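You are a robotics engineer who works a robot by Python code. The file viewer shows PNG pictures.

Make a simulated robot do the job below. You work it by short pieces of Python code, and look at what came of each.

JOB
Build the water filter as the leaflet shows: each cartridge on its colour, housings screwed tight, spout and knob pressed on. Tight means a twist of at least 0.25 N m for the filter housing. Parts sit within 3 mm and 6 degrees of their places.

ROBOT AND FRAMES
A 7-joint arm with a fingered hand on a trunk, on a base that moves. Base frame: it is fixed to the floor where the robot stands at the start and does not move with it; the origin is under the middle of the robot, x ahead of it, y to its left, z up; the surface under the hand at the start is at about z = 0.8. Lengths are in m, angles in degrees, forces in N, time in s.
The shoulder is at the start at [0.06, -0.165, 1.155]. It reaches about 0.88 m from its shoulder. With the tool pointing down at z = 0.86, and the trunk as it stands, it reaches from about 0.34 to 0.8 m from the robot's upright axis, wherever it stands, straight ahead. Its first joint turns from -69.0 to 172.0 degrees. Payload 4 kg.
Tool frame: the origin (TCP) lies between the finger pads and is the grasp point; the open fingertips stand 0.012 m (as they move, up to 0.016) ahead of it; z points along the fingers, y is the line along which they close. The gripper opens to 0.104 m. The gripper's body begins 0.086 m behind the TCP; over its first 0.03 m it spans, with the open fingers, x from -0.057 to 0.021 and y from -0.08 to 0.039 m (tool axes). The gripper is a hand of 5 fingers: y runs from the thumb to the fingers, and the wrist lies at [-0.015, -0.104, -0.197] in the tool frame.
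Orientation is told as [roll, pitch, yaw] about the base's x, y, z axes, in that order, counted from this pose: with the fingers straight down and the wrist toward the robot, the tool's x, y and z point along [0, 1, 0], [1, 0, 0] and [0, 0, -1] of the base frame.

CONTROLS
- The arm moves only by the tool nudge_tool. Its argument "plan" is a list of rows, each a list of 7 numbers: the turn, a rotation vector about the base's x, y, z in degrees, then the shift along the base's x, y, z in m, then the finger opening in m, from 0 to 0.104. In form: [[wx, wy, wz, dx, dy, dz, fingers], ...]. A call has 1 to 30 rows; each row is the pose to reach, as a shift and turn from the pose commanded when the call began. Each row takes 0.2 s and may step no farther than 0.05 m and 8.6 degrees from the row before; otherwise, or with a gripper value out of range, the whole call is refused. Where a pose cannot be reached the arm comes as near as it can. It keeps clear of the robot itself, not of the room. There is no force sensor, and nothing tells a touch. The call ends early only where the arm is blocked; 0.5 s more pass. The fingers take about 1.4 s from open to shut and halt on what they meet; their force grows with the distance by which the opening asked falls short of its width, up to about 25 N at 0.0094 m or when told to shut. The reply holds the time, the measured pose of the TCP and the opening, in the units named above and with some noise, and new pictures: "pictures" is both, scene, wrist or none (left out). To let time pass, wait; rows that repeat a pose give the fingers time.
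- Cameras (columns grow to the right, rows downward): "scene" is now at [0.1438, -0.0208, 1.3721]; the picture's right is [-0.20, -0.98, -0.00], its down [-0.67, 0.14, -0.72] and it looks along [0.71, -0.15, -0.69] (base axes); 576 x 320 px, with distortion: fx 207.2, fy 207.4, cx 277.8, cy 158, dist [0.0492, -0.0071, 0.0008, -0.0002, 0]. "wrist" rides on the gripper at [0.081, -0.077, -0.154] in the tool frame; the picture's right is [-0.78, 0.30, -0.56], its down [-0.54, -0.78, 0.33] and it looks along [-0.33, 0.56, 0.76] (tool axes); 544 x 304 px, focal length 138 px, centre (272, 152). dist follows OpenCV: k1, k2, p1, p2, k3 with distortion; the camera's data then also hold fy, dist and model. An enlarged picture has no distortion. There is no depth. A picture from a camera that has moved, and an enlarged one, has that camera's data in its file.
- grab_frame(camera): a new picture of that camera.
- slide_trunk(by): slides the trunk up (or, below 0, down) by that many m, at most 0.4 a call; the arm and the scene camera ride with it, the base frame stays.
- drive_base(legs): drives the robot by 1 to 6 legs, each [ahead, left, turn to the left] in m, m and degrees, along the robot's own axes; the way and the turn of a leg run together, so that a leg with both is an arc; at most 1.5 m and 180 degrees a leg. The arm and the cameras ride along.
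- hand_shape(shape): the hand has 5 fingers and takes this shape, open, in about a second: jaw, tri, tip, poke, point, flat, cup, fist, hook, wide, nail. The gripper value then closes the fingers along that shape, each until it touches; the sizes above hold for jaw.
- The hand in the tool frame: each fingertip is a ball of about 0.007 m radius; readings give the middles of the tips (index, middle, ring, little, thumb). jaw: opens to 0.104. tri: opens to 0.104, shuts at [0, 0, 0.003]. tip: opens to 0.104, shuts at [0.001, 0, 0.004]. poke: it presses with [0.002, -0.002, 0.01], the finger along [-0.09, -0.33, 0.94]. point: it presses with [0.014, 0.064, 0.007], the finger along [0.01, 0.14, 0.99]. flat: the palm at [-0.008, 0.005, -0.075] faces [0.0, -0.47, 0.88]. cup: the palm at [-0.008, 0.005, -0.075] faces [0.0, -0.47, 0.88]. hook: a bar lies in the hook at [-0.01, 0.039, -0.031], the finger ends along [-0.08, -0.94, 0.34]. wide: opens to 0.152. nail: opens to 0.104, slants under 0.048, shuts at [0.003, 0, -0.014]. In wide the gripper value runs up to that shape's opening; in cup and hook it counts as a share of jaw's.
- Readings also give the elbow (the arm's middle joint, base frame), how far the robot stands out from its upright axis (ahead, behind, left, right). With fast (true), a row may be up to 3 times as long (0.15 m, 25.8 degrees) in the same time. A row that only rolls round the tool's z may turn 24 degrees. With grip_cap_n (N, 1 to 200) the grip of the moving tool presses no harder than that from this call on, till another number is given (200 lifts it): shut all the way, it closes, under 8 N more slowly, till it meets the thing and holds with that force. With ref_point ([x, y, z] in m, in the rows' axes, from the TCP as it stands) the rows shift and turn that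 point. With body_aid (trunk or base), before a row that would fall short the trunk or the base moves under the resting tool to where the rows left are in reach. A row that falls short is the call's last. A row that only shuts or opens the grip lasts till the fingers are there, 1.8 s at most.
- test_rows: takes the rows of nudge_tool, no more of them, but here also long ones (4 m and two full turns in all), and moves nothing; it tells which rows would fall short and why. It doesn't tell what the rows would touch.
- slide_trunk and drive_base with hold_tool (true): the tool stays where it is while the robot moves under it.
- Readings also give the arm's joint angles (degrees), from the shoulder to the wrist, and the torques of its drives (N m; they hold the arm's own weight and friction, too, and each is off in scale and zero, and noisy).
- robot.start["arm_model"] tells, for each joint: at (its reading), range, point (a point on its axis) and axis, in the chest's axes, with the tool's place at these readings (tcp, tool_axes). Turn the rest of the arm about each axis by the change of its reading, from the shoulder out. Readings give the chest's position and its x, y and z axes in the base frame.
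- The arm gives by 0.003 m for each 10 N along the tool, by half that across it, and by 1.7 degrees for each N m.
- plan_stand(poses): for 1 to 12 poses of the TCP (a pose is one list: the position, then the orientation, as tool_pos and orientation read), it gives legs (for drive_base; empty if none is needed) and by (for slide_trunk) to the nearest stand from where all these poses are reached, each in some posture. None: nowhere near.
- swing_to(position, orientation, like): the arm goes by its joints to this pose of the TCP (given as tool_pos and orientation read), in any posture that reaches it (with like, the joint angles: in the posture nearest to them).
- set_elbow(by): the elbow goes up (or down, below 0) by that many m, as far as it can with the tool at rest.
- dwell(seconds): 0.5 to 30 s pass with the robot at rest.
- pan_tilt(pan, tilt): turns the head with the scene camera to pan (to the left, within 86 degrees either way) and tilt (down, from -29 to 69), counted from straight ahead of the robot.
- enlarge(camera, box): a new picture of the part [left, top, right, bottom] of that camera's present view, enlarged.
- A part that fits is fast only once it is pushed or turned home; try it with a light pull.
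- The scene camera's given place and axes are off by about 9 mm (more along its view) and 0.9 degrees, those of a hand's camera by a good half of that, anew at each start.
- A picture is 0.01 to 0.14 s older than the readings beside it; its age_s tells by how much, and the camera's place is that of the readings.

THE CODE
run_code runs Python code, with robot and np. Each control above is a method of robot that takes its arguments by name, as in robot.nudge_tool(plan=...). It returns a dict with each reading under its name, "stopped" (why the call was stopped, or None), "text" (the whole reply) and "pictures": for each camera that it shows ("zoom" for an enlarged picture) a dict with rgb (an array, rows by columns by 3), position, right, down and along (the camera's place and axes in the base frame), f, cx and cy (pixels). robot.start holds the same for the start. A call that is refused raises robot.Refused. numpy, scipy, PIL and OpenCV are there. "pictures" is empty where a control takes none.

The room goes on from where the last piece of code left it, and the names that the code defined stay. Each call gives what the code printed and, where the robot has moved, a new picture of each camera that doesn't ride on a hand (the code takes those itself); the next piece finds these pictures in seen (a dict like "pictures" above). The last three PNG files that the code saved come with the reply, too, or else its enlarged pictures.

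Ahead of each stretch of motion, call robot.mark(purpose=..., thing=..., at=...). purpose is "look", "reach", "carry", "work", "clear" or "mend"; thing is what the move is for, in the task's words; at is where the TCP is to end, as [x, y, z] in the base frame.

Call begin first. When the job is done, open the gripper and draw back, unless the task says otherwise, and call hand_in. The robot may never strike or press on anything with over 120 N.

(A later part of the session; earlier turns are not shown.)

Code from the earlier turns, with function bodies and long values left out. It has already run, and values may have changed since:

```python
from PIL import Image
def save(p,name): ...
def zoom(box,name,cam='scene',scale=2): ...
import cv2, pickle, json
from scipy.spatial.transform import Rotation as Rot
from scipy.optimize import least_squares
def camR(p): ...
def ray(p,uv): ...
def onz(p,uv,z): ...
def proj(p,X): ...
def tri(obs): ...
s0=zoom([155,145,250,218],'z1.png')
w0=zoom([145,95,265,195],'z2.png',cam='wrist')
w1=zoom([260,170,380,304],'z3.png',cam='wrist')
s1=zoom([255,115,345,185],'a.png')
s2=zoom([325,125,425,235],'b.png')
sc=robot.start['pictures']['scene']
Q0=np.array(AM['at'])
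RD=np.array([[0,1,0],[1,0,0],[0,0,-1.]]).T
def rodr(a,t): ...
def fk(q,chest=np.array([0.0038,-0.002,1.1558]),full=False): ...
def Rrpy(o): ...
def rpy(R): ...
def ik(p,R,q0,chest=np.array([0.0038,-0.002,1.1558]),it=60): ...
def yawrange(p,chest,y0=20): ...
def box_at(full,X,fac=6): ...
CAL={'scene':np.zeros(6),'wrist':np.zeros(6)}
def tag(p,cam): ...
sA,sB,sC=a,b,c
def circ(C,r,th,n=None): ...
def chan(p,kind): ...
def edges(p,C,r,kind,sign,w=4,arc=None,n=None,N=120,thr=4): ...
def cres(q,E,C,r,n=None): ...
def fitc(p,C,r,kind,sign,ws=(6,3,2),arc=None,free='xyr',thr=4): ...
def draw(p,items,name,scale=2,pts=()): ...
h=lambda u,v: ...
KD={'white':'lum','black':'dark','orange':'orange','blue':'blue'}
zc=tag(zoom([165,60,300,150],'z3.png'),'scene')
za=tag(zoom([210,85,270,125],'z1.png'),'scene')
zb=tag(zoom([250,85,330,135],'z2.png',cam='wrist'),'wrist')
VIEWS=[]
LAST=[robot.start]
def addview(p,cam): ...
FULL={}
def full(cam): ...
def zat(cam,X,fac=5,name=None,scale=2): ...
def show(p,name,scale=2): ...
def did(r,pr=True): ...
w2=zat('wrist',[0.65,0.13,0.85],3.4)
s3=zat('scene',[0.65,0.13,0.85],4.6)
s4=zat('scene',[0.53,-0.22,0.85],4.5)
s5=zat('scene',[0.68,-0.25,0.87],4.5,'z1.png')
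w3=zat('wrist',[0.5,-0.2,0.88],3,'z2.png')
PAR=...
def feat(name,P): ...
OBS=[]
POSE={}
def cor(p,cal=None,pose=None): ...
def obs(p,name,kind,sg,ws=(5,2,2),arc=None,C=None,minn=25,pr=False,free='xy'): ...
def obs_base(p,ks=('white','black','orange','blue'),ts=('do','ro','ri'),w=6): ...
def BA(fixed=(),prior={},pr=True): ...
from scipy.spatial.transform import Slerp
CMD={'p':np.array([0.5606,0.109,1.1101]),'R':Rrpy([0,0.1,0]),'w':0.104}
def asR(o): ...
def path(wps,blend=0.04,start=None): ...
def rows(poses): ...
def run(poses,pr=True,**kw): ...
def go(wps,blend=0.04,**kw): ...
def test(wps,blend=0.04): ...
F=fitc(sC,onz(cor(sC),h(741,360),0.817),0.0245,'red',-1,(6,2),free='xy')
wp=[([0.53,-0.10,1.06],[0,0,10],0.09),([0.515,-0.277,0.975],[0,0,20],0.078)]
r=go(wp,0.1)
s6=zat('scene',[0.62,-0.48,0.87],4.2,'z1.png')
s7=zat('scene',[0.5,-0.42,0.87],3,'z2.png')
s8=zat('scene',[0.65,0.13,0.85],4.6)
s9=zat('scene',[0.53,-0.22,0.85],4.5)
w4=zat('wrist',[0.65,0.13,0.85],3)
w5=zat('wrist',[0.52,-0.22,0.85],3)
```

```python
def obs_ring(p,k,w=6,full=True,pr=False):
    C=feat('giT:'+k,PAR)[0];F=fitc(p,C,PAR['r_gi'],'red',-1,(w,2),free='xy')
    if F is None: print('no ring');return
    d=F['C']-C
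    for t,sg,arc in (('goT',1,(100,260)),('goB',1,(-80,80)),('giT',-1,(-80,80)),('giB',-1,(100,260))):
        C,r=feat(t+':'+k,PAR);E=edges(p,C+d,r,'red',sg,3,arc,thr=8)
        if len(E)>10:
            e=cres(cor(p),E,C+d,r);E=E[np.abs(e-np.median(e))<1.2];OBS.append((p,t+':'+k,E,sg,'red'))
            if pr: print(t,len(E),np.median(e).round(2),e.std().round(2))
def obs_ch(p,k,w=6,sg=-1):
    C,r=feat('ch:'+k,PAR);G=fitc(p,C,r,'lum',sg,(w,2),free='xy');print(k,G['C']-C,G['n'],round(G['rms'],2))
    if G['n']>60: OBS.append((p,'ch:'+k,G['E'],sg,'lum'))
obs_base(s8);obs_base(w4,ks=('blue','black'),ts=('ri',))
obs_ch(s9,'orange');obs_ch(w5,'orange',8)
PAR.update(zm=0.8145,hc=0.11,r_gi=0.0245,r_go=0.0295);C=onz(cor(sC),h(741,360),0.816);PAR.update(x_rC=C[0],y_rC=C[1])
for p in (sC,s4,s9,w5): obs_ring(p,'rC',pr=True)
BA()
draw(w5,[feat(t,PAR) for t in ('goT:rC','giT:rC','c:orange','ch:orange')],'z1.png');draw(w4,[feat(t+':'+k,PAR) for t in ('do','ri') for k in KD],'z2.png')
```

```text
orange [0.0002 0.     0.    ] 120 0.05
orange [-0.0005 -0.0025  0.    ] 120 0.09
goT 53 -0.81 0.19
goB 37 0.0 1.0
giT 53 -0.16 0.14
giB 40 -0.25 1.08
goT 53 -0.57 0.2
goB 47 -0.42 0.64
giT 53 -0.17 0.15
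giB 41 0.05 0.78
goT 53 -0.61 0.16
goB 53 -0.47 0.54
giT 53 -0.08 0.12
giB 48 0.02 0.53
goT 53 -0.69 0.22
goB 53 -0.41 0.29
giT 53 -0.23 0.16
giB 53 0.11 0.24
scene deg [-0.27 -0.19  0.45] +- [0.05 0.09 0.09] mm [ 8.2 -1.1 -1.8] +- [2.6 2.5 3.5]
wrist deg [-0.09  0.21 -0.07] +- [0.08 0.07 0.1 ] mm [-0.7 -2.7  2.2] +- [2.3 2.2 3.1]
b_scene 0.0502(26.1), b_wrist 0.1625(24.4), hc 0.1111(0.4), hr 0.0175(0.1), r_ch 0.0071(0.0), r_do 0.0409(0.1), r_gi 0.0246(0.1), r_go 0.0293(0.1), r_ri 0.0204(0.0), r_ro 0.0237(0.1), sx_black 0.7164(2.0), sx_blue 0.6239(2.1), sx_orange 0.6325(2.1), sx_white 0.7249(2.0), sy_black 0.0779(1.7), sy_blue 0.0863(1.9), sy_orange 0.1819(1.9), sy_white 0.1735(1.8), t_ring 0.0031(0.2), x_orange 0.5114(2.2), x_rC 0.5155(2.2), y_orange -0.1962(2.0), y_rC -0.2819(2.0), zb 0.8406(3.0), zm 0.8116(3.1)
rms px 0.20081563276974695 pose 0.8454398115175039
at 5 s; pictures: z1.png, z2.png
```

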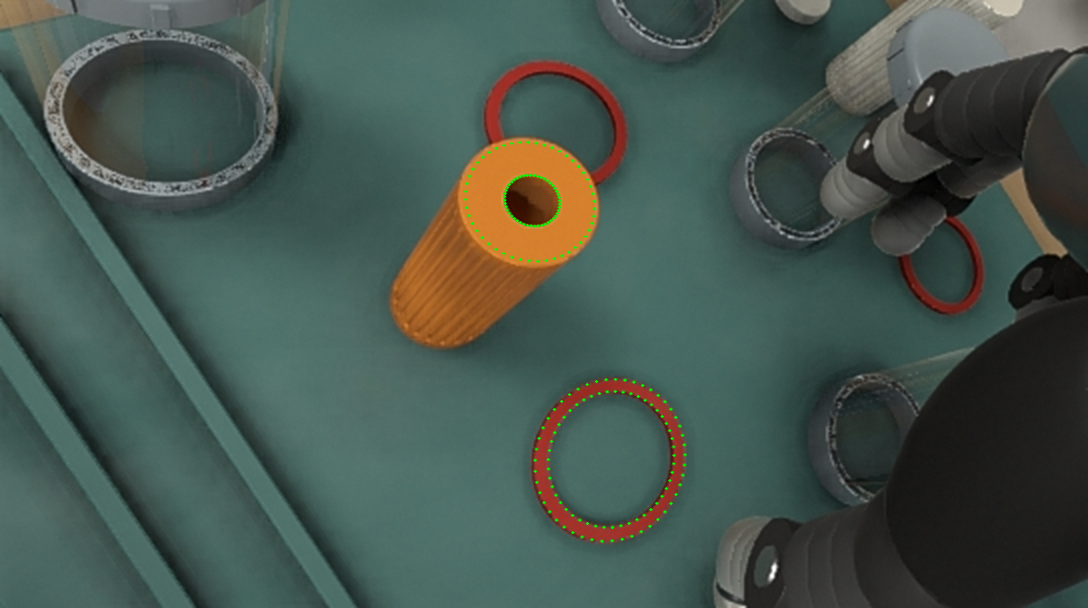

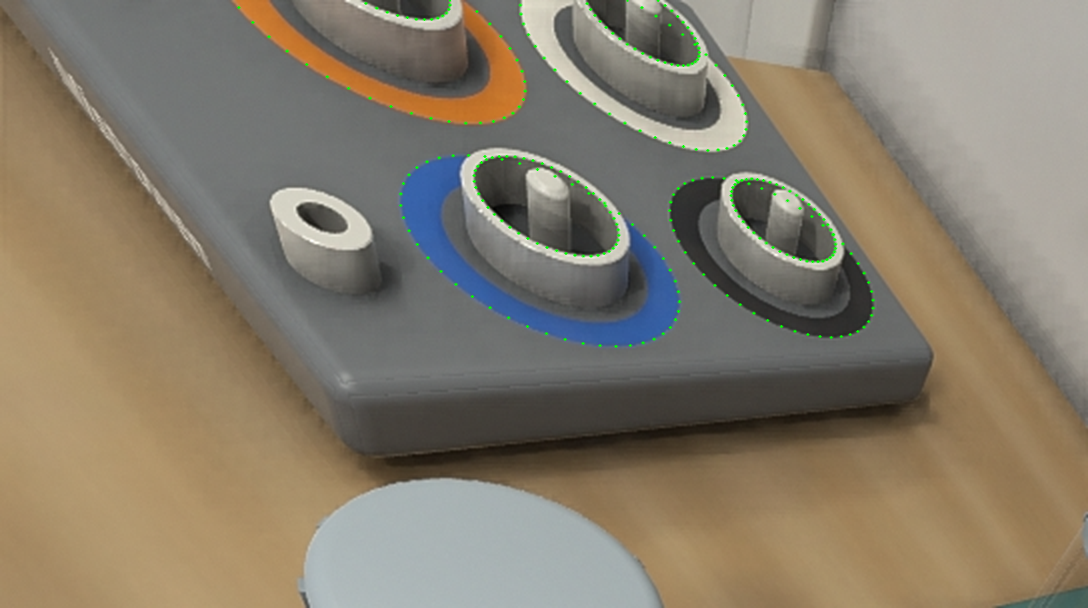

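```python
def tips(r=None):
    r=LAST[0] if r is None else r
    return np.array(r['tool_pos'])+np.array(r['fingertips'])@Rrpy(r['orientation']).T
def sph(p,C,rad):
    q=cor(p);d=np.array(C)-q['position'];D=np.linalg.norm(d);n=d/D
    return (q['position']+n*(D-rad**2/D),rad*np.sqrt(1-(rad/D)**2),n)
T=tips();print(T)
f1=zat('scene',T[[0,4]].mean(0)+[0,0,0.01],7);draw(f1,[sph(f1,T[i],0.0072) for i in (0,1,4)],'z1.png')
f2=zat('wrist',T[[0,1]].mean(0),8);draw(f2,[sph(f2,T[i],0.0072) for i in (0,1)],'z2.png')
f3=zat('wrist',T[4],8);draw(f3,[sph(f3,T[4],0.0072)],'z3.png')
TIPV=[(f1,T.copy()),(f2,T.copy()),(f3,T.copy())]
```

```text
[[ 0.5539 -0.2457  0.9729]
 [ 0.5595 -0.263   0.9729]
 [ 0.5169 -0.2944  1.0341]
 [ 0.5198 -0.3056  1.0396]
 [ 0.476  -0.2825  0.9734]]
at 5 s; pictures: z1.png, z2.png, z3.png
```

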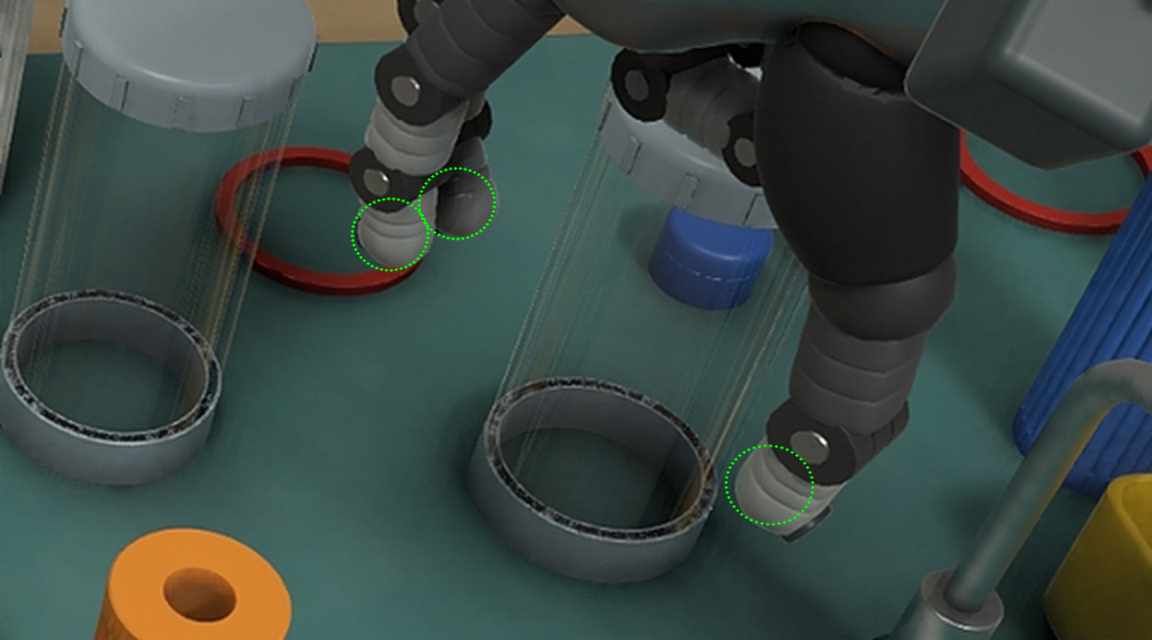

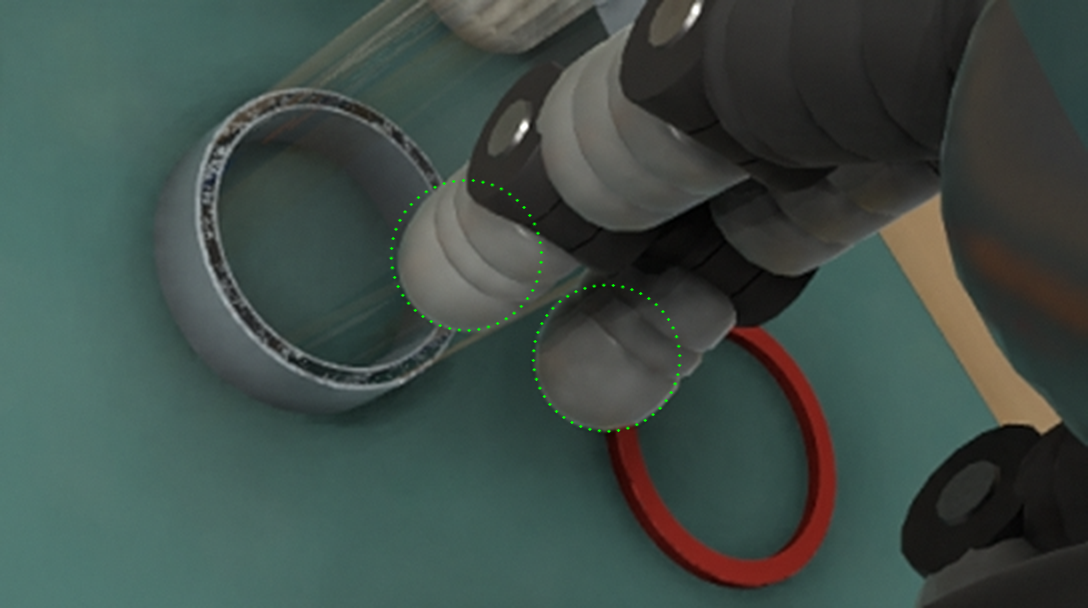

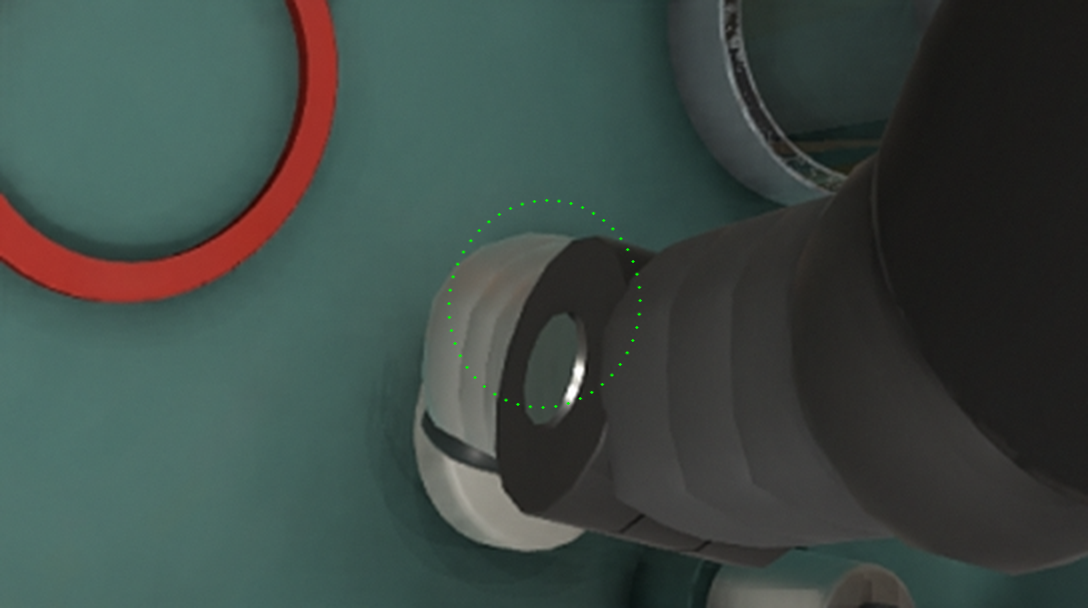

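```python
PTS=[(f1,T[0].copy(),h(393,233),0.0005),(f1,T[1].copy(),h(460,203),0.0005),(f2,T[0].copy(),h(467,259),0.0004),(f2,T[1].copy(),h(609,358),0.0004)]
def BA(fixed=(),prior=None,pr=True,nfev=10):
    prior=PRIOR if prior is None else prior
    used=set()
    class Spy(dict):
        def __getitem__(s,k): used.add(k);return PAR[k]
    for o in OBS: feat(o[1],Spy())
    names=sorted((used|{'b_scene','b_wrist'})-set(fixed));st=sorted({(o[0]['stop'],o[0]['cam']) for o in OBS})
    x0=np.r_[CAL['scene'],CAL['wrist'],[PAR[n] for n in names],np.concatenate([POSE.get(s,np.zeros(6)) for s in st])]
    sig=np.r_[[np.radians(0.6)]*3,0.005,0.005,0.008,[np.radians(0.35)]*3,0.003,0.003,0.004]
    sp=np.tile(np.r_[[np.radians(0.06)]*3,[0.0003]*3],len(st));n=len(names)
    def un(x):
        P=dict(PAR);P.update(zip(names,x[12:12+n]));return {'scene':x[:6],'wrist':x[6:12]},P,{s:x[12+n+6*i:18+n+6*i] for i,s in enumerate(st)}
    def f(x):
        cal,P,po=un(x);out=[x[:12]/sig,x[12+n:]/sp,[(P[k]-v[0])/v[1] for k,v in prior.items()],[P['b_scene']/0.3,P['b_wrist']/0.3]];qs={}
        for p,X,uv,s in PTS:
            o,d=ray(cor(p,cal,{}),uv);out.append(np.cross(X-o,d)/s)
        for p,name,E,sg,kind in OBS:
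            if id(p) not in qs: qs[id(p)]=cor(p,cal,po)
            C,r=feat(name,P);e=cres(qs[id(p)],E[::3],C,r)-(sg*P['b_'+p['cam']] if kind in('lum','dark') else 0)
            out.append(e/(0.5 if name[2]!='B' else 1.2))
        return np.concatenate(out)
    s=least_squares(f,x0,x_scale=0.001,method='trf',max_nfev=nfev);cal,P,po=un(s.x);CAL.update(cal);PAR.update(P);POSE.update(po)
    sd=np.sqrt(np.diag(np.linalg.inv(s.jac.T@s.jac)))
    if pr:
        for i,c in enumerate(('scene','wrist')): print(c,'deg',np.degrees(CAL[c][:3]).round(2),'+-',np.degrees(sd[6*i:6*i+3]).round(2),'mm',(CAL[c][3:]*1e3).round(1),'+-',(sd[6*i+3:6*i+6]*1e3).round(1))
        print(', '.join('%s %.4f(%.1f)'%(k,PAR[k],1e3*sd[12+i]) for i,k in enumerate(names)));print('rms px',0.5*s.fun[12+6*len(st):].std(),'pose',np.abs(s.fun[12:12+6*len(st)]).max())
PRIOR={}
BA()
def totool(X,p): return (np.array(X)-p['tool'][0])@Rrpy(p['tool'][1])
for k,o in {'PIP':[(f1,(405,90)),(f2,(675,15))],'DIP':[(f1,(377,180)),(f2,(510,128))],'thIP':[(f1,(810,446)),(f3,(555,368))],'ringPIP':[(f1,(638,85)),(f2,(968,490))]}.items():
    X,e=tri([(cor(p),h(*u)) for p,u in o]);print(k,totool(X,f1),np.round(e,4))
zm=PAR['zm']
wf5=FULL['wrist']
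for k,o in {'H4top':[(w3,(470,332)),(sC,(120,253)),(wf5,(308,196))],'H1top':[(s1,(400,205)),(s5,(333,208)),(wf5,(531,182))],'whitetop':[(s1,(583,108)),(s5,(496,105)),(wf5,(598,234))],'capA':[(s1,(445,303)),(wf5,(534,236))],
  'spout collar':[(sB,(580,325)),(w3,(738,358)),(s6,(544,557))],'spout tip':[(sB,(713,330)),(w3,(834,517)),(s6,(693,568))],'capC':[(sB,(435,411)),(w3,(658,336)),(w1,(497,321))],'capD':[(s2,(621,564)),(w1,(490,545)),(s7,(635,596))]}.items():
    X,e=tri([(cor(p),h(*u)) for p,u in o]);print(k,X,np.round(e,4))
for k,(p,uv,z) in {'H1':(s1,(400,437),0.018),'H2':(s1,(663,418),0.018),'H3':(s1,(970,476),0.018),'H4':(w5,(162,113),0.018),'ringA':(s1,(815,326),0.002),'knob':(s6,(388,352),0.0),
 'ringB':(w5,(556,126),0.002),'ringD':(s6,(603,295),0.002),'capB':(sB,(559,69),0.014),'blue':(s6,(733,269),0.11),'black':(s6,(728,412),0)}.items():
    print(k,onz(cor(p),h(*uv),zm+z))
```

```text
scene deg [-0.28 -0.18  0.47] +- [0.05 0.07 0.07] mm [ 7.7 -0.9 -0.9] +- [1.  0.5 2.1]
wrist deg [-0.09  0.22 -0.06] +- [0.06 0.06 0.08] mm [-1. -3.  3.] +- [0.4 0.4 1.9]
b_scene 0.0504(26.1), b_wrist 0.1628(24.4), hc 0.1109(0.5), hr 0.0175(0.0), r_ch 0.0071(0.0), r_do 0.0409(0.1), r_gi 0.0244(0.1), r_go 0.0293(0.1), r_ri 0.0204(0.0), r_ro 0.0237(0.0), sx_black 0.7168(1.0), sx_blue 0.6244(1.0), sx_orange 0.6330(1.0), sx_white 0.7254(1.0), sy_black 0.0780(0.8), sy_blue 0.0864(0.8), sy_orange 0.1820(0.9), sy_white 0.1736(0.9), t_ring 0.0028(0.3), x_orange 0.5119(1.1), x_rC 0.5160(1.2), y_orange -0.1959(0.7), y_rC -0.2816(0.7), zb 0.8401(1.2), zm 0.8112(1.3)
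rms px 0.18566680295561044 pose 0.8244999594869389
PIP [ 0.0191  0.0442 -0.0383] [0.0002 0.0002]
DIP [ 0.0182  0.0449 -0.0143] [0.0001 0.0001]
thIP [ 0.0109 -0.0495 -0.0206] [0.0001 0.0001]
ringPIP [-0.0202  0.0225 -0.0375] [0. 0.]
H4top [ 0.4854 -0.0969  0.9436] [0.0014 0.0021 0.0012]
H1top [ 0.6732 -0.1468  0.9437] [0.0012 0.0009 0.002 ]
whitetop [ 0.7485 -0.2402  0.9206] [0.0004 0.0003 0.0007]
capA [ 0.7433 -0.1829  0.8311] [0.0002 0.0002]
spout collar [ 0.5228 -0.401   0.8539] [0.0005 0.0006 0.0003]
spout tip [ 0.465  -0.3901  0.9202] [0.0004 0.0007 0.0005]
capC [ 0.5184 -0.354   0.8278] [0.0001 0.0006 0.0008]
capD [ 0.3789 -0.3776  0.8253] [0.0002 0.0003 0.0002]
H1 [ 0.6698 -0.1465  0.8292]
H2 [ 0.6572 -0.2533  0.8292]
H3 [ 0.6001 -0.3608  0.8292]
H4 [ 0.4829 -0.0993  0.8292]
ringA [ 0.7129 -0.3433  0.8132]
knob [ 0.675  -0.4399  0.8112]
ringB [ 0.591  -0.1674  0.8132]
ringD [ 0.6863 -0.5575  0.8132]
capB [ 0.6672 -0.4808  0.8252]
blue [ 0.5913 -0.5007  0.9212]
black [ 0.6073 -0.5654  0.8112]
at 5 s; pictures: none, as the robot has not moved
```

```python
def hand_caps(w,shape='tri'):
    """capsules (a,b,r) in the tool frame"""
    yf=w/2+0.006;yt=-(w/2+0.005);C=[]
    def finger(x,y,dz=0):
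        tip=np.array([x,y,0.004+dz]);dip=np.array([x,y+0.001,-0.014+dz]);pip=np.array([x,0.044+(y-0.044)*0.62+0.002,-0.038+dz]);mcp=np.array([x,0.021,-0.080+dz*0.3])
        return [(tip,dip,0.0078),(dip,pip,0.0098),(pip,mcp,0.0105)]
    def curled(x,dz=0):
        return [(np.array([x,0.021,-0.080+dz]),np.array([x,0.022,-0.038+dz]),0.011),(np.array([x,0.022,-0.038+dz]),np.array([x,-0.002,-0.04+dz]),0.0098),(np.array([x,-0.002,-0.04+dz]),np.array([x,-0.008,-0.058+dz]),0.008)]
    if shape=='tri': C+=finger(0.009,yf)+finger(-0.009,yf)+curled(-0.028)+curled(-0.046,-0.008)
    elif shape=='jaw': C+=finger(0.006,yf)+finger(-0.011,yf)+finger(-0.028,yf,-0.004)+finger(-0.045,yf,-0.02)
    else: C+=finger(0.003,yf)+curled(-0.011)+curled(-0.028)+curled(-0.046,-0.008)
    tip=np.array([0,yt,0.003]);ip=np.array([0.001,yt-0.007,-0.021]);mcp=np.array([0.002,-0.05+(yt+0.043)*0.6,-0.058]);cmc=np.array([0.002,-0.052,-0.095])
    C+=[(tip,ip,0.0085),(ip,mcp,0.0115),(mcp+[0,0,-0.012],cmc,0.018)]
    for x in (0.006,-0.018,-0.042):
        C+=[(np.array([x,0.016,-0.090]),np.array([x,-0.015,-0.108]),0.016),(np.array([x,-0.015,-0.108]),np.array([x*0.7-0.005,-0.055,-0.128]),0.02)]
    C+=[(np.array([-0.015,-0.066,-0.147]),np.array([-0.015,-0.104,-0.197]),0.036),(np.array([-0.015,-0.118,-0.215]),np.array([-0.015,-0.137,-0.24]),0.056)]
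    C+=[(np.array([0.084,-0.083,-0.162]),np.array([0.087,-0.088,-0.168]),0.022),(np.array([0.087,-0.088,-0.168]),np.array([0.01,-0.1,-0.19]),0.01)]
    return C
def hand_spheres(w,shape='tri'):
    S=[]
    for a,b,r in hand_caps(w,shape):
        n=max(2,int(np.linalg.norm(b-a)/(0.6*r))+1)
        S+=[np.r_[a+(b-a)*t,r] for t in np.linspace(0,1,n)]
    return np.array(S)
def draw_hand(p,w,name,shape='tri',scale=2):
    im=np.array(Image.fromarray(p['rgb']).resize((p['rgb'].shape[1]*scale,p['rgb'].shape[0]*scale),Image.LANCZOS));q=cor(p);R=Rrpy(p['tool'][1])
    for a,b,r in hand_caps(w,shape):
        U=[]
        for c in (a,b):
            C,rr,n=sph(p,p['tool'][0]+R@c,r);U.append(proj(q,circ(C,rr,np.linspace(0,6.28,40),n))*scale)
        cv2.polylines(im,[cv2.convexHull(np.vstack(U).astype(np.int32))],True,(0,255,0),1,cv2.LINE_AA)
    Image.fromarray(im).save(name)
sh=zat('scene',np.array(r['tool_pos'])+[-0.06,-0.02,0.12],3);draw_hand(sh,0.0755,'z1.png')
```

```text
at 5 s; pictures: z1.png
```

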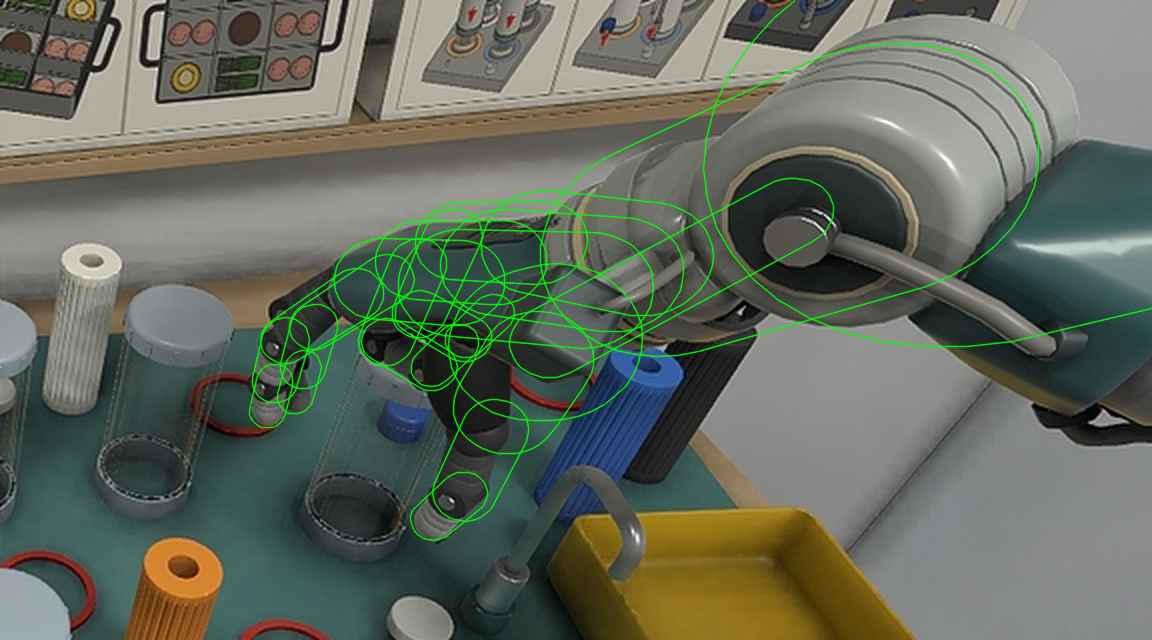

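```python
def tri_tool(obs):
    A=np.zeros((3,3));b=np.zeros(3);L=[]
    for p,uv in obs:
        o,d=ray(cor(p),uv);R=Rrpy(p['tool'][1]);o=(o-p['tool'][0])@R;d=d@R;M=np.eye(3)-np.outer(d,d);A+=M;b+=M@o;L.append((o,d))
    X=np.linalg.solve(A,b);return X,[round(float(np.linalg.norm(np.cross(X-o,d))),4) for o,d in L]
sc['tool']=VIEWS[0]['tool'];sc['stop']=0
print(tri_tool([(sc,(95,63)),(sh,h(570,322))]))
R=Rrpy(sh['tool'][1]);print(proj(cor(sh),sh['tool'][0]+R@[0.081,-0.077,-0.154])*2,proj(cor(sh),sh['tool'][0]+R@[-0.015,-0.104,-0.197])*2, proj(cor(sc),robot.start['tool_pos']+RD@[0.081,-0.077,-0.154]))
p,Rr=fk(LAST[0]['joint angles'],LAST[0]['chest position']);print(p,rpy(Rr))
print(FULL['wrist']['position'],FULL['scene']['position'])
```

```text
(array([ 0.084 , -0.0896, -0.1735]), [0.0013, 0.0013])
[[512.2232 350.9628]] [[865.2543 173.6293]] [[111.9064  75.0426]]
[ 0.5132 -0.2663  0.9816] [-0.6202 -0.2761 19.2231]
[ 0.4143 -0.2166  1.133 ] [0.1821 0.0463 1.3727]
at 5 s; pictures: none, as the robot has not moved
```

```python
_hc=hand_caps
def hand_caps(w,shape='tri'):
    C=_hc(w,shape)[:-3]
    return C+[(np.array([-0.015,-0.104,-0.197]),np.array([-0.015,-0.105,-0.198]),0.056),(np.array([0.086,-0.086,-0.167]),np.array([0.087,-0.088,-0.17]),0.028),(np.array([0.087,-0.088,-0.168]),np.array([0.01,-0.09,-0.17]),0.012)]
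ZM=0.811;ZB=0.840
# upright cylinders: x,y,r,z0,z1
OB={'H1':[0.670,-0.1465,0.030,ZM,0.945],'H2':[0.657,-0.2533,0.030,ZM,0.945],'H3':[0.600,-0.3608,0.030,ZM,0.945],'H4':[0.483,-0.0993,0.030,ZM,0.945],
 'white':[0.7485,-0.240,0.018,ZM,0.922],'orange':[0.512,-0.196,0.018,ZM,0.922],'blue':[0.591,-0.5007,0.018,ZM,0.922],'black':[0.607,-0.5654,0.018,ZM,0.922],
 'capA':[0.7433,-0.183,0.0175,ZM,0.829],'capB':[0.667,-0.481,0.0175,ZM,0.829],'capC':[0.5184,-0.354,0.0175,ZM,0.829],'capD':[0.379,-0.3776,0.0175,ZM,0.829],'knob':[0.675,-0.44,0.015,ZM,0.835],
 'spout':[0.523,-0.401,0.013,ZM,0.94],'spout2':[0.503,-0.397,0.016,0.92,0.965],'spout3':[0.475,-0.392,0.016,0.915,0.965]}
for k in KD: OB['boss_'+k]=[PAR['sx_'+k],PAR['sy_'+k],0.024,ZB,ZB+0.018];OB['pin_'+k]=[PAR['sx_'+k],PAR['sy_'+k],0.0065,ZB,ZB+0.03]
def ledge_x(y): return 0.781+0.042*(y-0.026)
BX={'tray':([0.435,-0.50,0.83],[0.115,0.085,0.027],0),'base':([0.65,0.132,0.822],[0.125,0.10,0.018],-5)}
def dists(X,skip=()):
    out={}
    for k,(x,y,r,z0,z1) in OB.items():
        if k in skip: continue
        a=np.hypot(X[:,0]-x,X[:,1]-y)-r;b=np.maximum(X[:,2]-z1,z0-X[:,2])
        out[k]=np.hypot(np.maximum(a,0),np.maximum(b,0))+np.minimum(np.maximum(a,b),0)
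    for k,(c,hs,yaw) in BX.items():
        if k in skip: continue
        d=np.abs((X-c)@Rot.from_euler('z',yaw,degrees=True).as_matrix())-hs;out[k]=np.linalg.norm(np.maximum(d,0),axis=1)+np.minimum(d.max(1),0)
    a=ledge_x(X[:,1])+0.14*np.maximum(X[:,2]-1.0,0)-X[:,0];d=np.c_[a,LEDGEZ-X[:,2],X[:,1]-0.035];out['ledge']=np.linalg.norm(np.maximum(d,0),axis=1)+np.minimum(d.max(1),0)
    out['wall']=ledge_x(X[:,1])+0.09-X[:,0]
    if 'mat' not in skip: out['mat']=X[:,2]-ZM
    return out
LEDGEZ=0.968;SHAPE=['tri']
def clear(poses,skip=(),held=None,top=4,shape=None):
    best={}
    for i,(p,R,w) in enumerate(poses):
        S=hand_spheres(w,shape or SHAPE[0])
        if held is not None: S=np.vstack([S,held])
        X=p+S[:,:3]@R.T
        for k,d in dists(X,skip).items():
            m=(d-S[:,3]).min()
            if k not in best or m<best[k][0]: best[k]=(round(float(m),4),i)
    return sorted(best.items(),key=lambda kv:kv[1][0])[:top]
def test(wps,blend=0.04,skip=(),held=None,pr=True):
    ps=path(wps,blend);k=int(np.ceil(len(ps)/30));ps2=ps[::-1][::k][::-1];t=robot.test_rows(plan=rows(ps2))['text'].split('\nfingertips')[0]
    cl=clear(ps,skip,held)
    if pr: print(len(ps),'rows:',t,'|',cl)
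    return 'short' not in t,cl[0][1][0]
def safe(wps,blend=0.04,skip=(),held=None,minc=0.004,**kw):
    ok,c=test(wps,blend,skip,held)
    if not ok or c<minc: raise RuntimeError('not run')
    return go(wps,blend,**kw)
for k,(u1,u2) in {'ledge low corner':((363,552),(365,386)),'mush':((696,174),(792,404))}.items():
    for p in (za,zb): p['stop']=0
    print(k,tri([(cor(za),h(*u1)),(cor(zb),h(*u2))]))
print(onz(cor(zc),h(1150,366),0.972),[onz(cor(s7),h(*u),0.855) for u in ((585,262),(810,255),(1075,575),(785,590))])
g=np.array([0.516,-0.2816,0])
wp=[(g+[0,0,0.90],[0,0,8],0.074),(g+[0,0,0.838],None,0.072,0.03)]
print(test(wp))
```

```text
ledge low corner (array([0.7903, 0.0217, 0.964 ]), [np.float64(6.675198301038038e-05), np.float64(6.675198301019322e-05)])
mush (array([ 0.8032, -0.0613,  1.0376]), [np.float64(5.76808292644684e-05), np.float64(5.768082926451184e-05)])
[ 0.7595 -0.2871  0.972 ] [array([ 0.5464, -0.4575,  0.855 ]), array([ 0.5241, -0.5811,  0.855 ]), array([ 0.3355, -0.5506,  0.855 ]), array([ 0.3566, -0.4211,  0.855 ])]
6 rows: every row is in reach | [('mat', (0.0152, 5)), ('H3', (0.0258, 3)), ('spout3', (0.0322, 5)), ('spout2', (0.0358, 4))]
(True, 0.0152)
at 5 s; pictures: scene
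```

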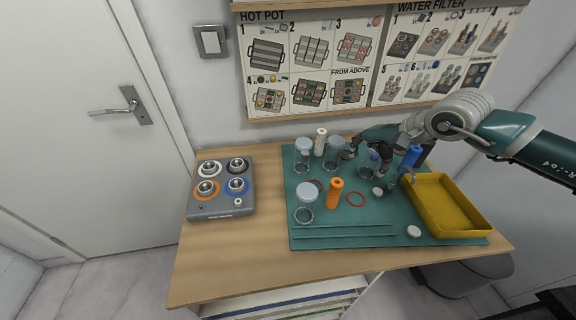

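```python
def ledge_x(y): return 0.789+0.058*(y-0.022)
LEDGEZ=0.961;BX['tray']=([0.44,-0.503,0.83],[0.10,0.07,0.028],-10)
r=safe(wp);print(r['fingertips'])
w6=zat('wrist',[0.516,-0.2816,0.813],3.2);s10=zat('scene',[0.516,-0.2816,0.82],7)
obs_ring(w6,'rC',pr=True)
it=[feat(t,PAR) for t in ('goT:rC','giT:rC')];T=tips()
draw(w6,it+[sph(w6,T[i],0.007) for i in (0,1,4)],'z1.png');draw(s10,it+[sph(s10,T[i],0.007) for i in (0,1,4)],'z2.png')
def ringpose(p,C0,free='xyz',ws=(8,3,2),pr=True):
    C=np.array(C0,float);q=cor(p);t=PAR['t_ring']
    parts=((PAR['r_go'],0,1,(100,260)),(PAR['r_go'],-t,1,(-80,80)),(PAR['r_gi'],0,-1,(-80,80)),(PAR['r_gi'],-t,-1,(100,260)))
    for w in ws:
        Es=[edges(p,C+[0,0,dz],rr,'red',sg,w,arc,thr=8) for rr,dz,sg,arc in parts];k=len(free)
        def f(x):
            c=C.copy();c[:k]=x;return np.concatenate([cres(q,E,c+[0,0,pt[1]],pt[0])*(1 if pt[1]==0 else 0.4) for E,pt in zip(Es,parts) if len(E)])
        s=least_squares(f,C[:k],loss='cauchy',f_scale=0.4,x_scale=0.001);C[:k]=s.x
    if pr: print('ring',C,'n',len(s.fun),'med',np.median(np.abs(s.fun)).round(2))
    return C
ringpose(w6,[0.516,-0.2816,0.814]);ringpose(w6,[0.516,-0.2816,0.814],'xy');ringpose(s10,[0.516,-0.2816,0.814],'xy')
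```

```text
6 rows: every row is in reach | [('mat', (0.0152, 5)), ('H3', (0.0258, 3)), ('spout3', (0.0322, 5)), ('spout2', (0.0358, 4))]
t 7.8 pos [0.5158, -0.2796, 0.8399] ori [0.2, 0.2, 8.3] w 0.0737 err mm [-0.2  2.   1.9] deg [0.2 0.2 0.3] 
  q [59.3, 86.6, -79.2, 113.7, -119.0, 39.1, -148.5] tq [11.35, 5.31, 9.41, 0.42, 0.0, -0.67, 0.26] chz 1.155
[[0.0091, 0.0431, 0.0034], [-0.0095, 0.0432, 0.0036], [-0.0252, -0.007, -0.0547], [-0.0361, -0.0078, -0.0622], [0.0004, -0.0441, 0.0029]]
no ring
ring [ 0.4794 -0.2611  0.8686] n 7 med 0.22
ring [ 0.5137 -0.2809  0.814 ] n 5 med 0.1
ring [ 0.5126 -0.2823  0.814 ] n 6 med 0.44
at 8 s; pictures: scene, z1.png, z2.png
```

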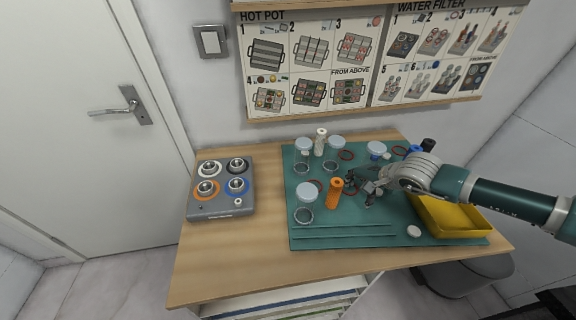

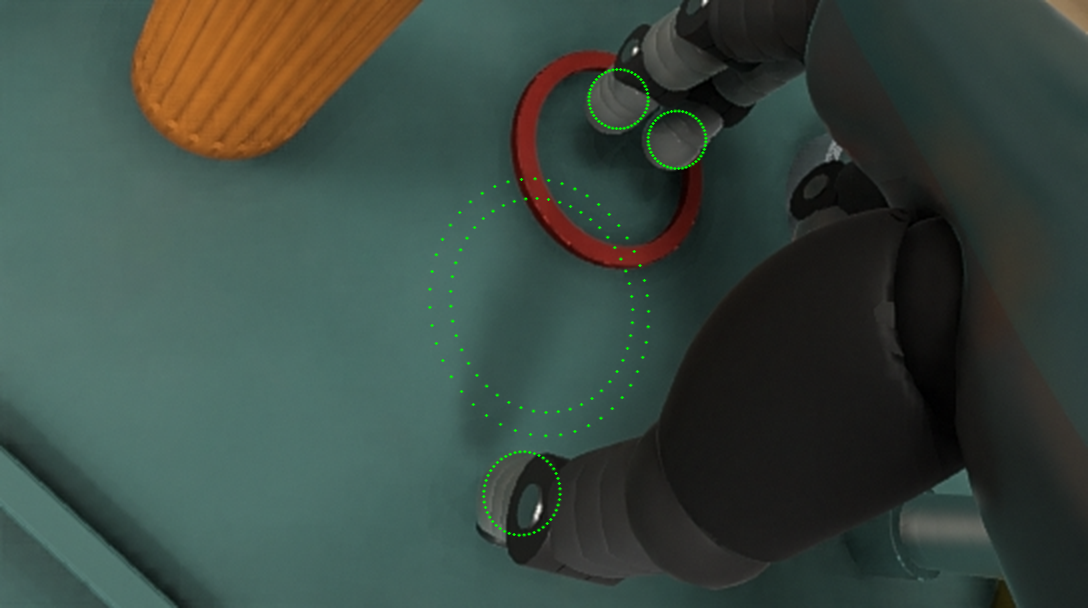

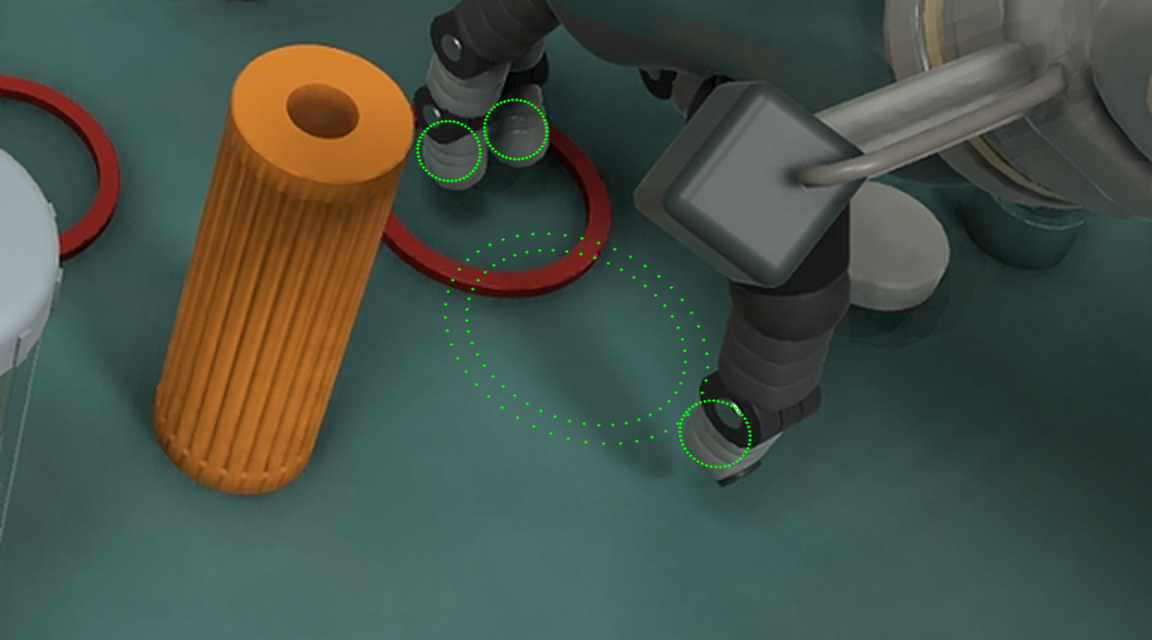

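```python
print(r['text'])
a=onz(cor(w6),h(607,158),0.814);b=onz(cor(s10),h(490,200),0.814);print(a,b,tri([(cor(w6),h(607,158)),(cor(s10),h(490,200))]))
A=ringpose(w6,a,'xy');ringpose(w6,A);B=ringpose(s10,b,'xy')
it=[(A,0.0293),feat('c:orange',PAR),([PAR['x_orange'],PAR['y_orange'],0.811],0.0175),([0.5184,-0.354,0.8278],0.0175)]
draw(w6,it,'z1.png');draw(s10,it,'z2.png');show(FULL['wrist'],'z3.png')
print(w6['age_s'],s10['age_s'])
```

```text
time_s: 7.8
tool_pos: [0.5158, -0.2796, 0.8399]
orientation: [0.2, 0.2, 8.3]
width: 0.0737
shape: tri
fingertips: [[0.0091, 0.0431, 0.0034], [-0.0095, 0.0432, 0.0036], [-0.0252, -0.007, -0.0547], [-0.0361, -0.0078, -0.0622], [0.0004, -0.0441, 0.0029]]
joint angles: [59.3, 86.6, -79.2, 113.7, -119.0, 39.1, -148.5]
joint torques: [11.35, 5.31, 9.41, 0.42, 0.0, -0.67, 0.26]
elbow: [0.1381, -0.433, 1.1366]
joints allow a turn about the tool's z of: [340.0, -10.0]
trunk travel left (down, up): [-0.65, 0.26]
robot x, y, heading: [0.0402, 0.0712, 0.2]
stands out: [0.549, 0.24, 0.24, 0.573]
chest position: [0.042, 0.0666, 1.155]
chest axes: [[1.0, -0.0002, -0.0014], [0.0002, 1.0, 0.0038], [0.0014, -0.0038, 1.0]]
head pan, tilt: [-11.8, 43.4]
[ 0.5577 -0.2775  0.814 ] [ 0.5567 -0.28    0.814 ] (array([ 0.5472, -0.2718,  0.8286]), [np.float64(0.0002780715832165565), np.float64(0.0002780715832165413)])
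ring [ 0.5606 -0.2794  0.814 ] n 153 med 0.17
ring [ 0.5611 -0.2796  0.8133] n 152 med 0.13
ring [ 0.5597 -0.2801  0.814 ] n 120 med 0.18
0.022 0.035
at 8 s; pictures: z1.png, z2.png, z3.png
```

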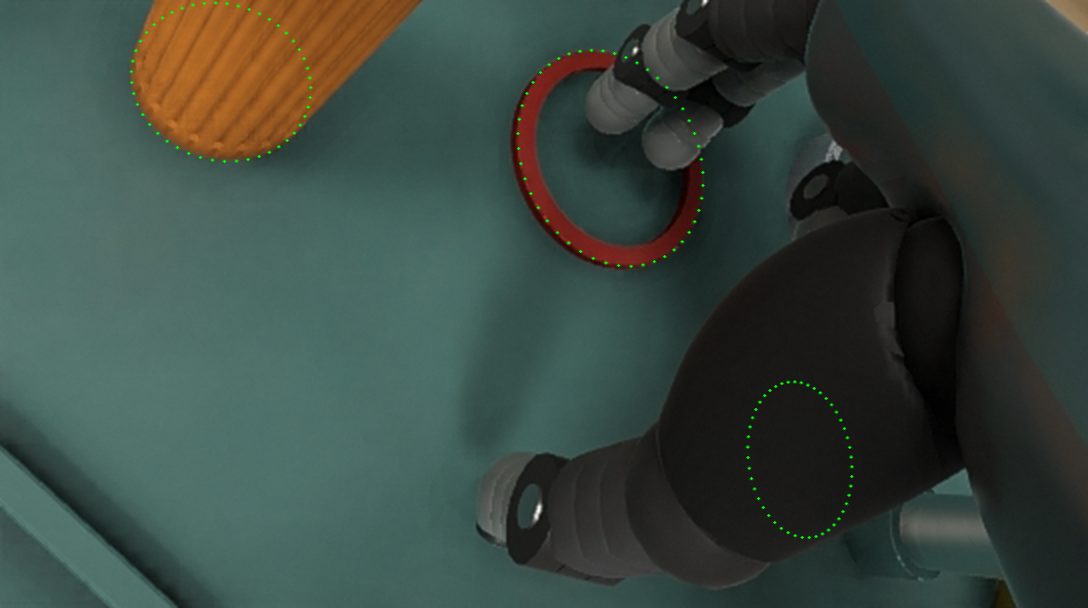

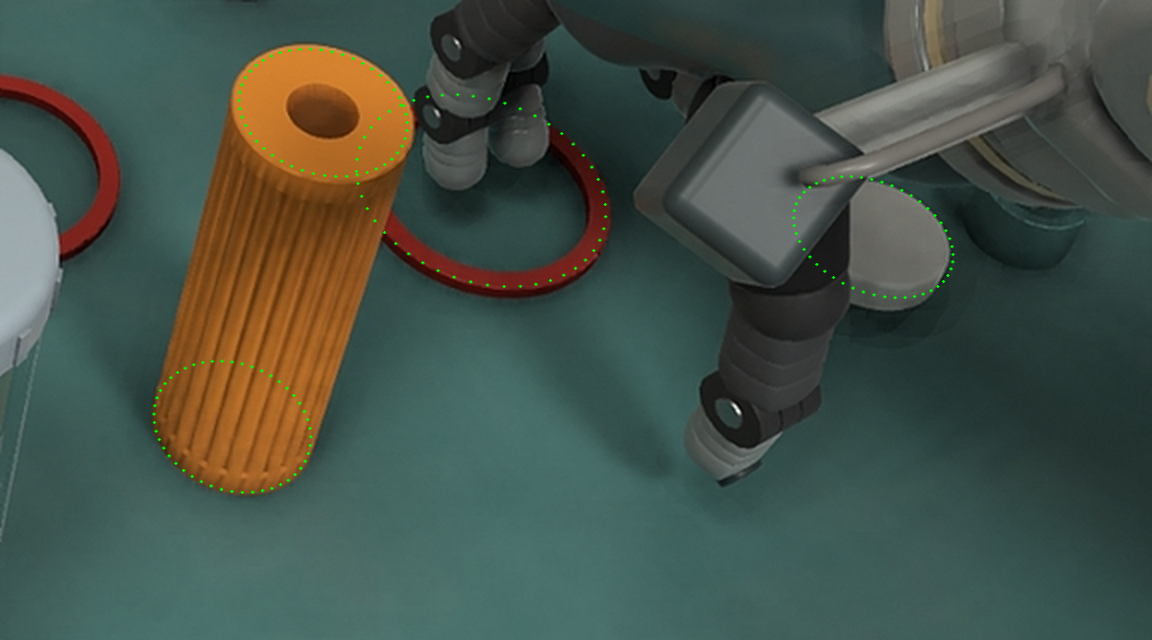

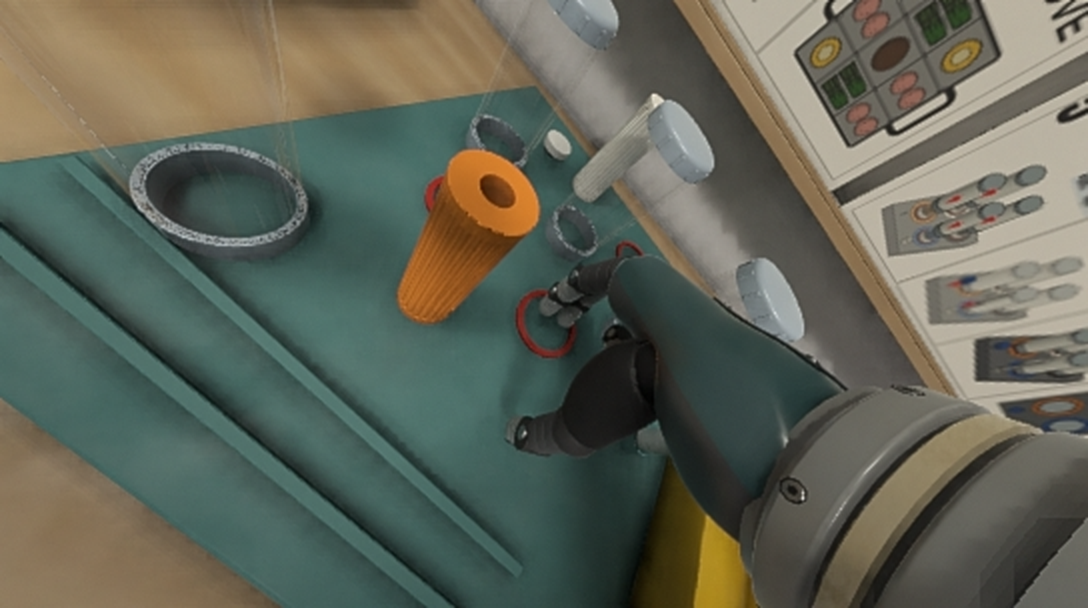

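```python
RINGS={'C':[0.5605,-0.2797],'B':[0.591,-0.1674],'A':[0.7129,-0.3433],'D':[0.6863,-0.5575]}
CH=np.array(r['chest position']);QN=np.array(r['joint angles'])
def reach(p,R,q=None,ch=None):
    best=9
    for q0 in ([QN if q is None else q,Q0]):
        qq,e=ik(np.array(p),R,q0,CH if ch is None else ch,120)
        if e<1e-3: return qq
    return None
for k,xy in RINGS.items():
    print(k)
    for yaw in range(-130,61,10):
        R=Rrpy([0,0,yaw]);p=np.r_[xy,0.822]
        c=clear([(p+[0,0,dz],R,0.072) for dz in (0,0.02,0.05,0.08)],skip=('mat',),top=2)
        if c[0][1][0]>-0.008:
            q=reach(p,R);print('  ',yaw,c,None if q is None else q.round(0))
```

```text
C
   -130 [('H2', (0.0139, 0)), ('orange', (0.0151, 0))] [  71.   47.  -84.   77. -113.  115.  -22.]
   -120 [('orange', (0.014, 0)), ('H2', (0.016, 0))] [  67.   48.  -79.   82. -121.  115.  -30.]
   -110 [('orange', (0.0125, 0)), ('capC', (0.0152, 0))] [  62.   49.  -72.   86. -130.  115.  -39.]
   -100 [('orange', (0.0114, 0)), ('H3', (0.0118, 3))] [  60.   51.  -70.   91. -135.  112.  -47.]
   -90 [('H3', (0.0069, 0)), ('orange', (0.0113, 0))] [  60.   54.  -72.   95. -137.  108.  -54.]
   -80 [('H3', (0.0043, 0)), ('orange', (0.0127, 0))] [  60.   57.  -73.   99. -139.  103.  -61.]
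   -70 [('H3', (0.0045, 3)), ('orange', (0.0112, 0))] [  60.   60.  -75.  103. -141.   97.  -68.]
   -60 [('H3', (0.0048, 0)), ('orange', (0.0088, 0))] [  59.   63.  -76.  106. -142.   90.  -75.]
   -50 [('H3', (0.0042, 3)), ('orange', (0.0097, 0))] [  59.   67.  -76.  108. -143.   82.  -83.]
   -40 [('H3', (0.0062, 0)), ('orange', (0.0137, 0))] [  59.   70.  -77.  109. -143.   74.  -91.]
   -30 [('H3', (0.0107, 3)), ('orange', (0.0201, 0))] [  59.   72.  -77.  109. -142.   66. -100.]
   -20 [('H3', (0.005, 2)), ('H2', (0.0207, 3))] [  59.   75.  -78.  109. -139.   58. -110.]
   -10 [('H3', (0.0001, 0)), ('H2', (0.0163, 0))] [  59.   77.  -78.  108. -134.   50. -122.]
   0 [('H3', (-0.0018, 0)), ('H2', (0.0141, 3))] [  59.   78.  -79.  106. -126.   43. -137.]
   10 [('H3', (-0.0004, 1)), ('H2', (0.0144, 3))] [  60.   78.  -79.  103. -115.   38. -156.]
   20 [('H3', (0.0019, 1)), ('H2', (0.0145, 3))] [ 116.   72. -147.  100.  -93.   20. -172.]
   30 [('H3', (-0.0012, 0)), ('spout3', (0.0065, 0))] None
   40 [('H3', (-0.004, 0)), ('spout3', (0.0021, 0))] None
   50 [('H3', (-0.0063, 0)), ('spout2', (-0.0007, 0))] None
B
   -130 [('H1', (-0.0006, 0)), ('orange', (0.0148, 0))] [  76.   32.  -91.   70. -106.  115.  -12.]
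   -120 [('H1', (0.0082, 0)), ('orange', (0.014, 0))] [  75.   33.  -89.   75. -112.  115.  -19.]
   -110 [('orange', (0.0078, 0)), ('H1', (0.0158, 0))] [  73.   35.  -87.   80. -119.  115.  -27.]
   -100 [('orange', (0.0044, 2)), ('H1', (0.0207, 0))] [  70.   37.  -83.   85. -126.  115.  -36.]
   -90 [('orange', (0.0047, 2)), ('H1', (0.0232, 0))] [  64.   38.  -76.   89. -135.  115.  -46.]
   -80 [('orange', (0.0068, 0)), ('H4', (0.0179, 0))] [  61.   40.  -72.   94. -142.  113.  -56.]
   -70 [('orange', (0.0077, 0)), ('H4', (0.0126, 0))] [  61.   43.  -73.   98. -144.  108.  -63.]
   -60 [('orange', (0.0041, 0)), ('H4', (0.0062, 0))] [  61.   46.  -75.  102. -145.  102.  -70.]
   -50 [('H4', (0.0028, 0)), ('orange', (0.0029, 0))] [  61.   49.  -76.  105. -146.   95.  -77.]
   -40 [('H4', (0.0028, 0)), ('orange', (0.0032, 0))] [  61.   53.  -76.  107. -147.   88.  -85.]
   -30 [('orange', (0.003, 0)), ('H4', (0.0062, 0))] [  60.   56.  -77.  109. -146.   81.  -93.]
   -20 [('H1', (0.0033, 3)), ('orange', (0.0037, 0))] [  60.   59.  -77.  109. -145.   73. -102.]
   -10 [('H1', (-0.0017, 3)), ('orange', (0.0053, 0))] [  60.   61.  -78.  109. -142.   64. -112.]
   0 [('H1', (-0.0043, 0)), ('orange', (0.0048, 0))] [  61.   63.  -78.  108. -137.   57. -123.]
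   10 [('H1', (-0.0038, 0)), ('orange', (-0.0011, 0))] [  61.   65.  -78.  106. -130.   50. -137.]
   20 [('orange', (-0.0039, 0)), ('H1', (-0.0038, 3))] [  62.   65.  -79.  104. -120.   45. -153.]
   30 [('H1', (-0.0042, 3)), ('orange', (-0.0027, 0))] [  63.   66.  -79.  101. -108.   42. -172.]
   40 [('H1', (-0.0016, 0)), ('orange', (0.002, 0))] None
   50 [('H1', (0.0035, 3)), ('orange', (0.0092, 0))] None
   60 [('H1', (-0.0034, 2)), ('H2', (0.012, 0))] None
A
   -50 [('H2', (-0.0053, 0)), ('H3', (0.0133, 0))] [  67.   48.  -75.   64. -139.   69. -106.]
   -40 [('H2', (0.0018, 0)), ('H3', (0.0059, 0))] [  67.   51.  -75.   66. -135.   62. -115.]
   -30 [('H3', (0.001, 0)), ('ledge', (0.0086, 3))] [  67.   53.  -75.   67. -131.   56. -125.]
   -20 [('H3', (-0.003, 0)), ('ledge', (0.0078, 3))] [  67.   54.  -76.   66. -124.   50. -139.]
   -10 [('H3', (-0.0063, 0)), ('ledge', (0.0079, 3))] [  67.   55.  -76.   64. -115.   45. -154.]
   0 [('H3', (-0.0066, 0)), ('ledge', (0.0082, 3))] [  72.   56.  -85.   61.  -99.   40. -172.]
   10 [('H3', (-0.0039, 0)), ('ledge', (0.0077, 3))] None
   20 [('H3', (0.0018, 0)), ('ledge', (0.0057, 3))] None
   30 [('ledge', (0.0005, 3)), ('H3', (0.0101, 0))] None
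   40 [('ledge', (-0.0035, 3)), ('H3', (0.016, 0))] None
   50 [('ledge', (-0.006, 3)), ('H3', (0.016, 0))] None
   60 [('ledge', (-0.007, 3)), ('H3', (0.016, 0))] None
D
   -70 [('ledge', (-0.004, 0)), ('black', (-0.0007, 0))] None
   -60 [('black', (-0.0008, 0)), ('capB', (0.0106, 0))] [  72.   43.  -73.   17. -123.   50. -136.]
   -50 [('black', (-0.0003, 0)), ('capB', (0.0155, 0))] [  71.   47.  -73.   22. -117.   46. -147.]
   -40 [('black', (0.0006, 0)), ('blue', (0.0175, 0))] [  71.   48.  -73.   21. -108.   43. -163.]
   -30 [('black', (0.0024, 0)), ('blue', (0.0197, 0))] None
   -20 [('black', (0.0046, 0)), ('ledge', (0.0202, 3))] None
   -10 [('black', (-0.0019, 0)), ('ledge', (0.0203, 3))] None
   0 [('black', (-0.007, 0)), ('ledge', (0.0206, 3))] None
   20 [('black', (-0.0052, 0)), ('ledge', (0.0199, 3))] None
   30 [('black', (0.0011, 0)), ('ledge', (0.0146, 3))] None
   40 [('black', (0.0091, 0)), ('ledge', (0.0107, 3))] None
   50 [('ledge', (0.0082, 3)), ('black', (0.0179, 0))] None
   60 [('ledge', (0.0072, 3)), ('capB', (0.0214, 0))] None
at 8 s; pictures: none, as the robot has not moved
```

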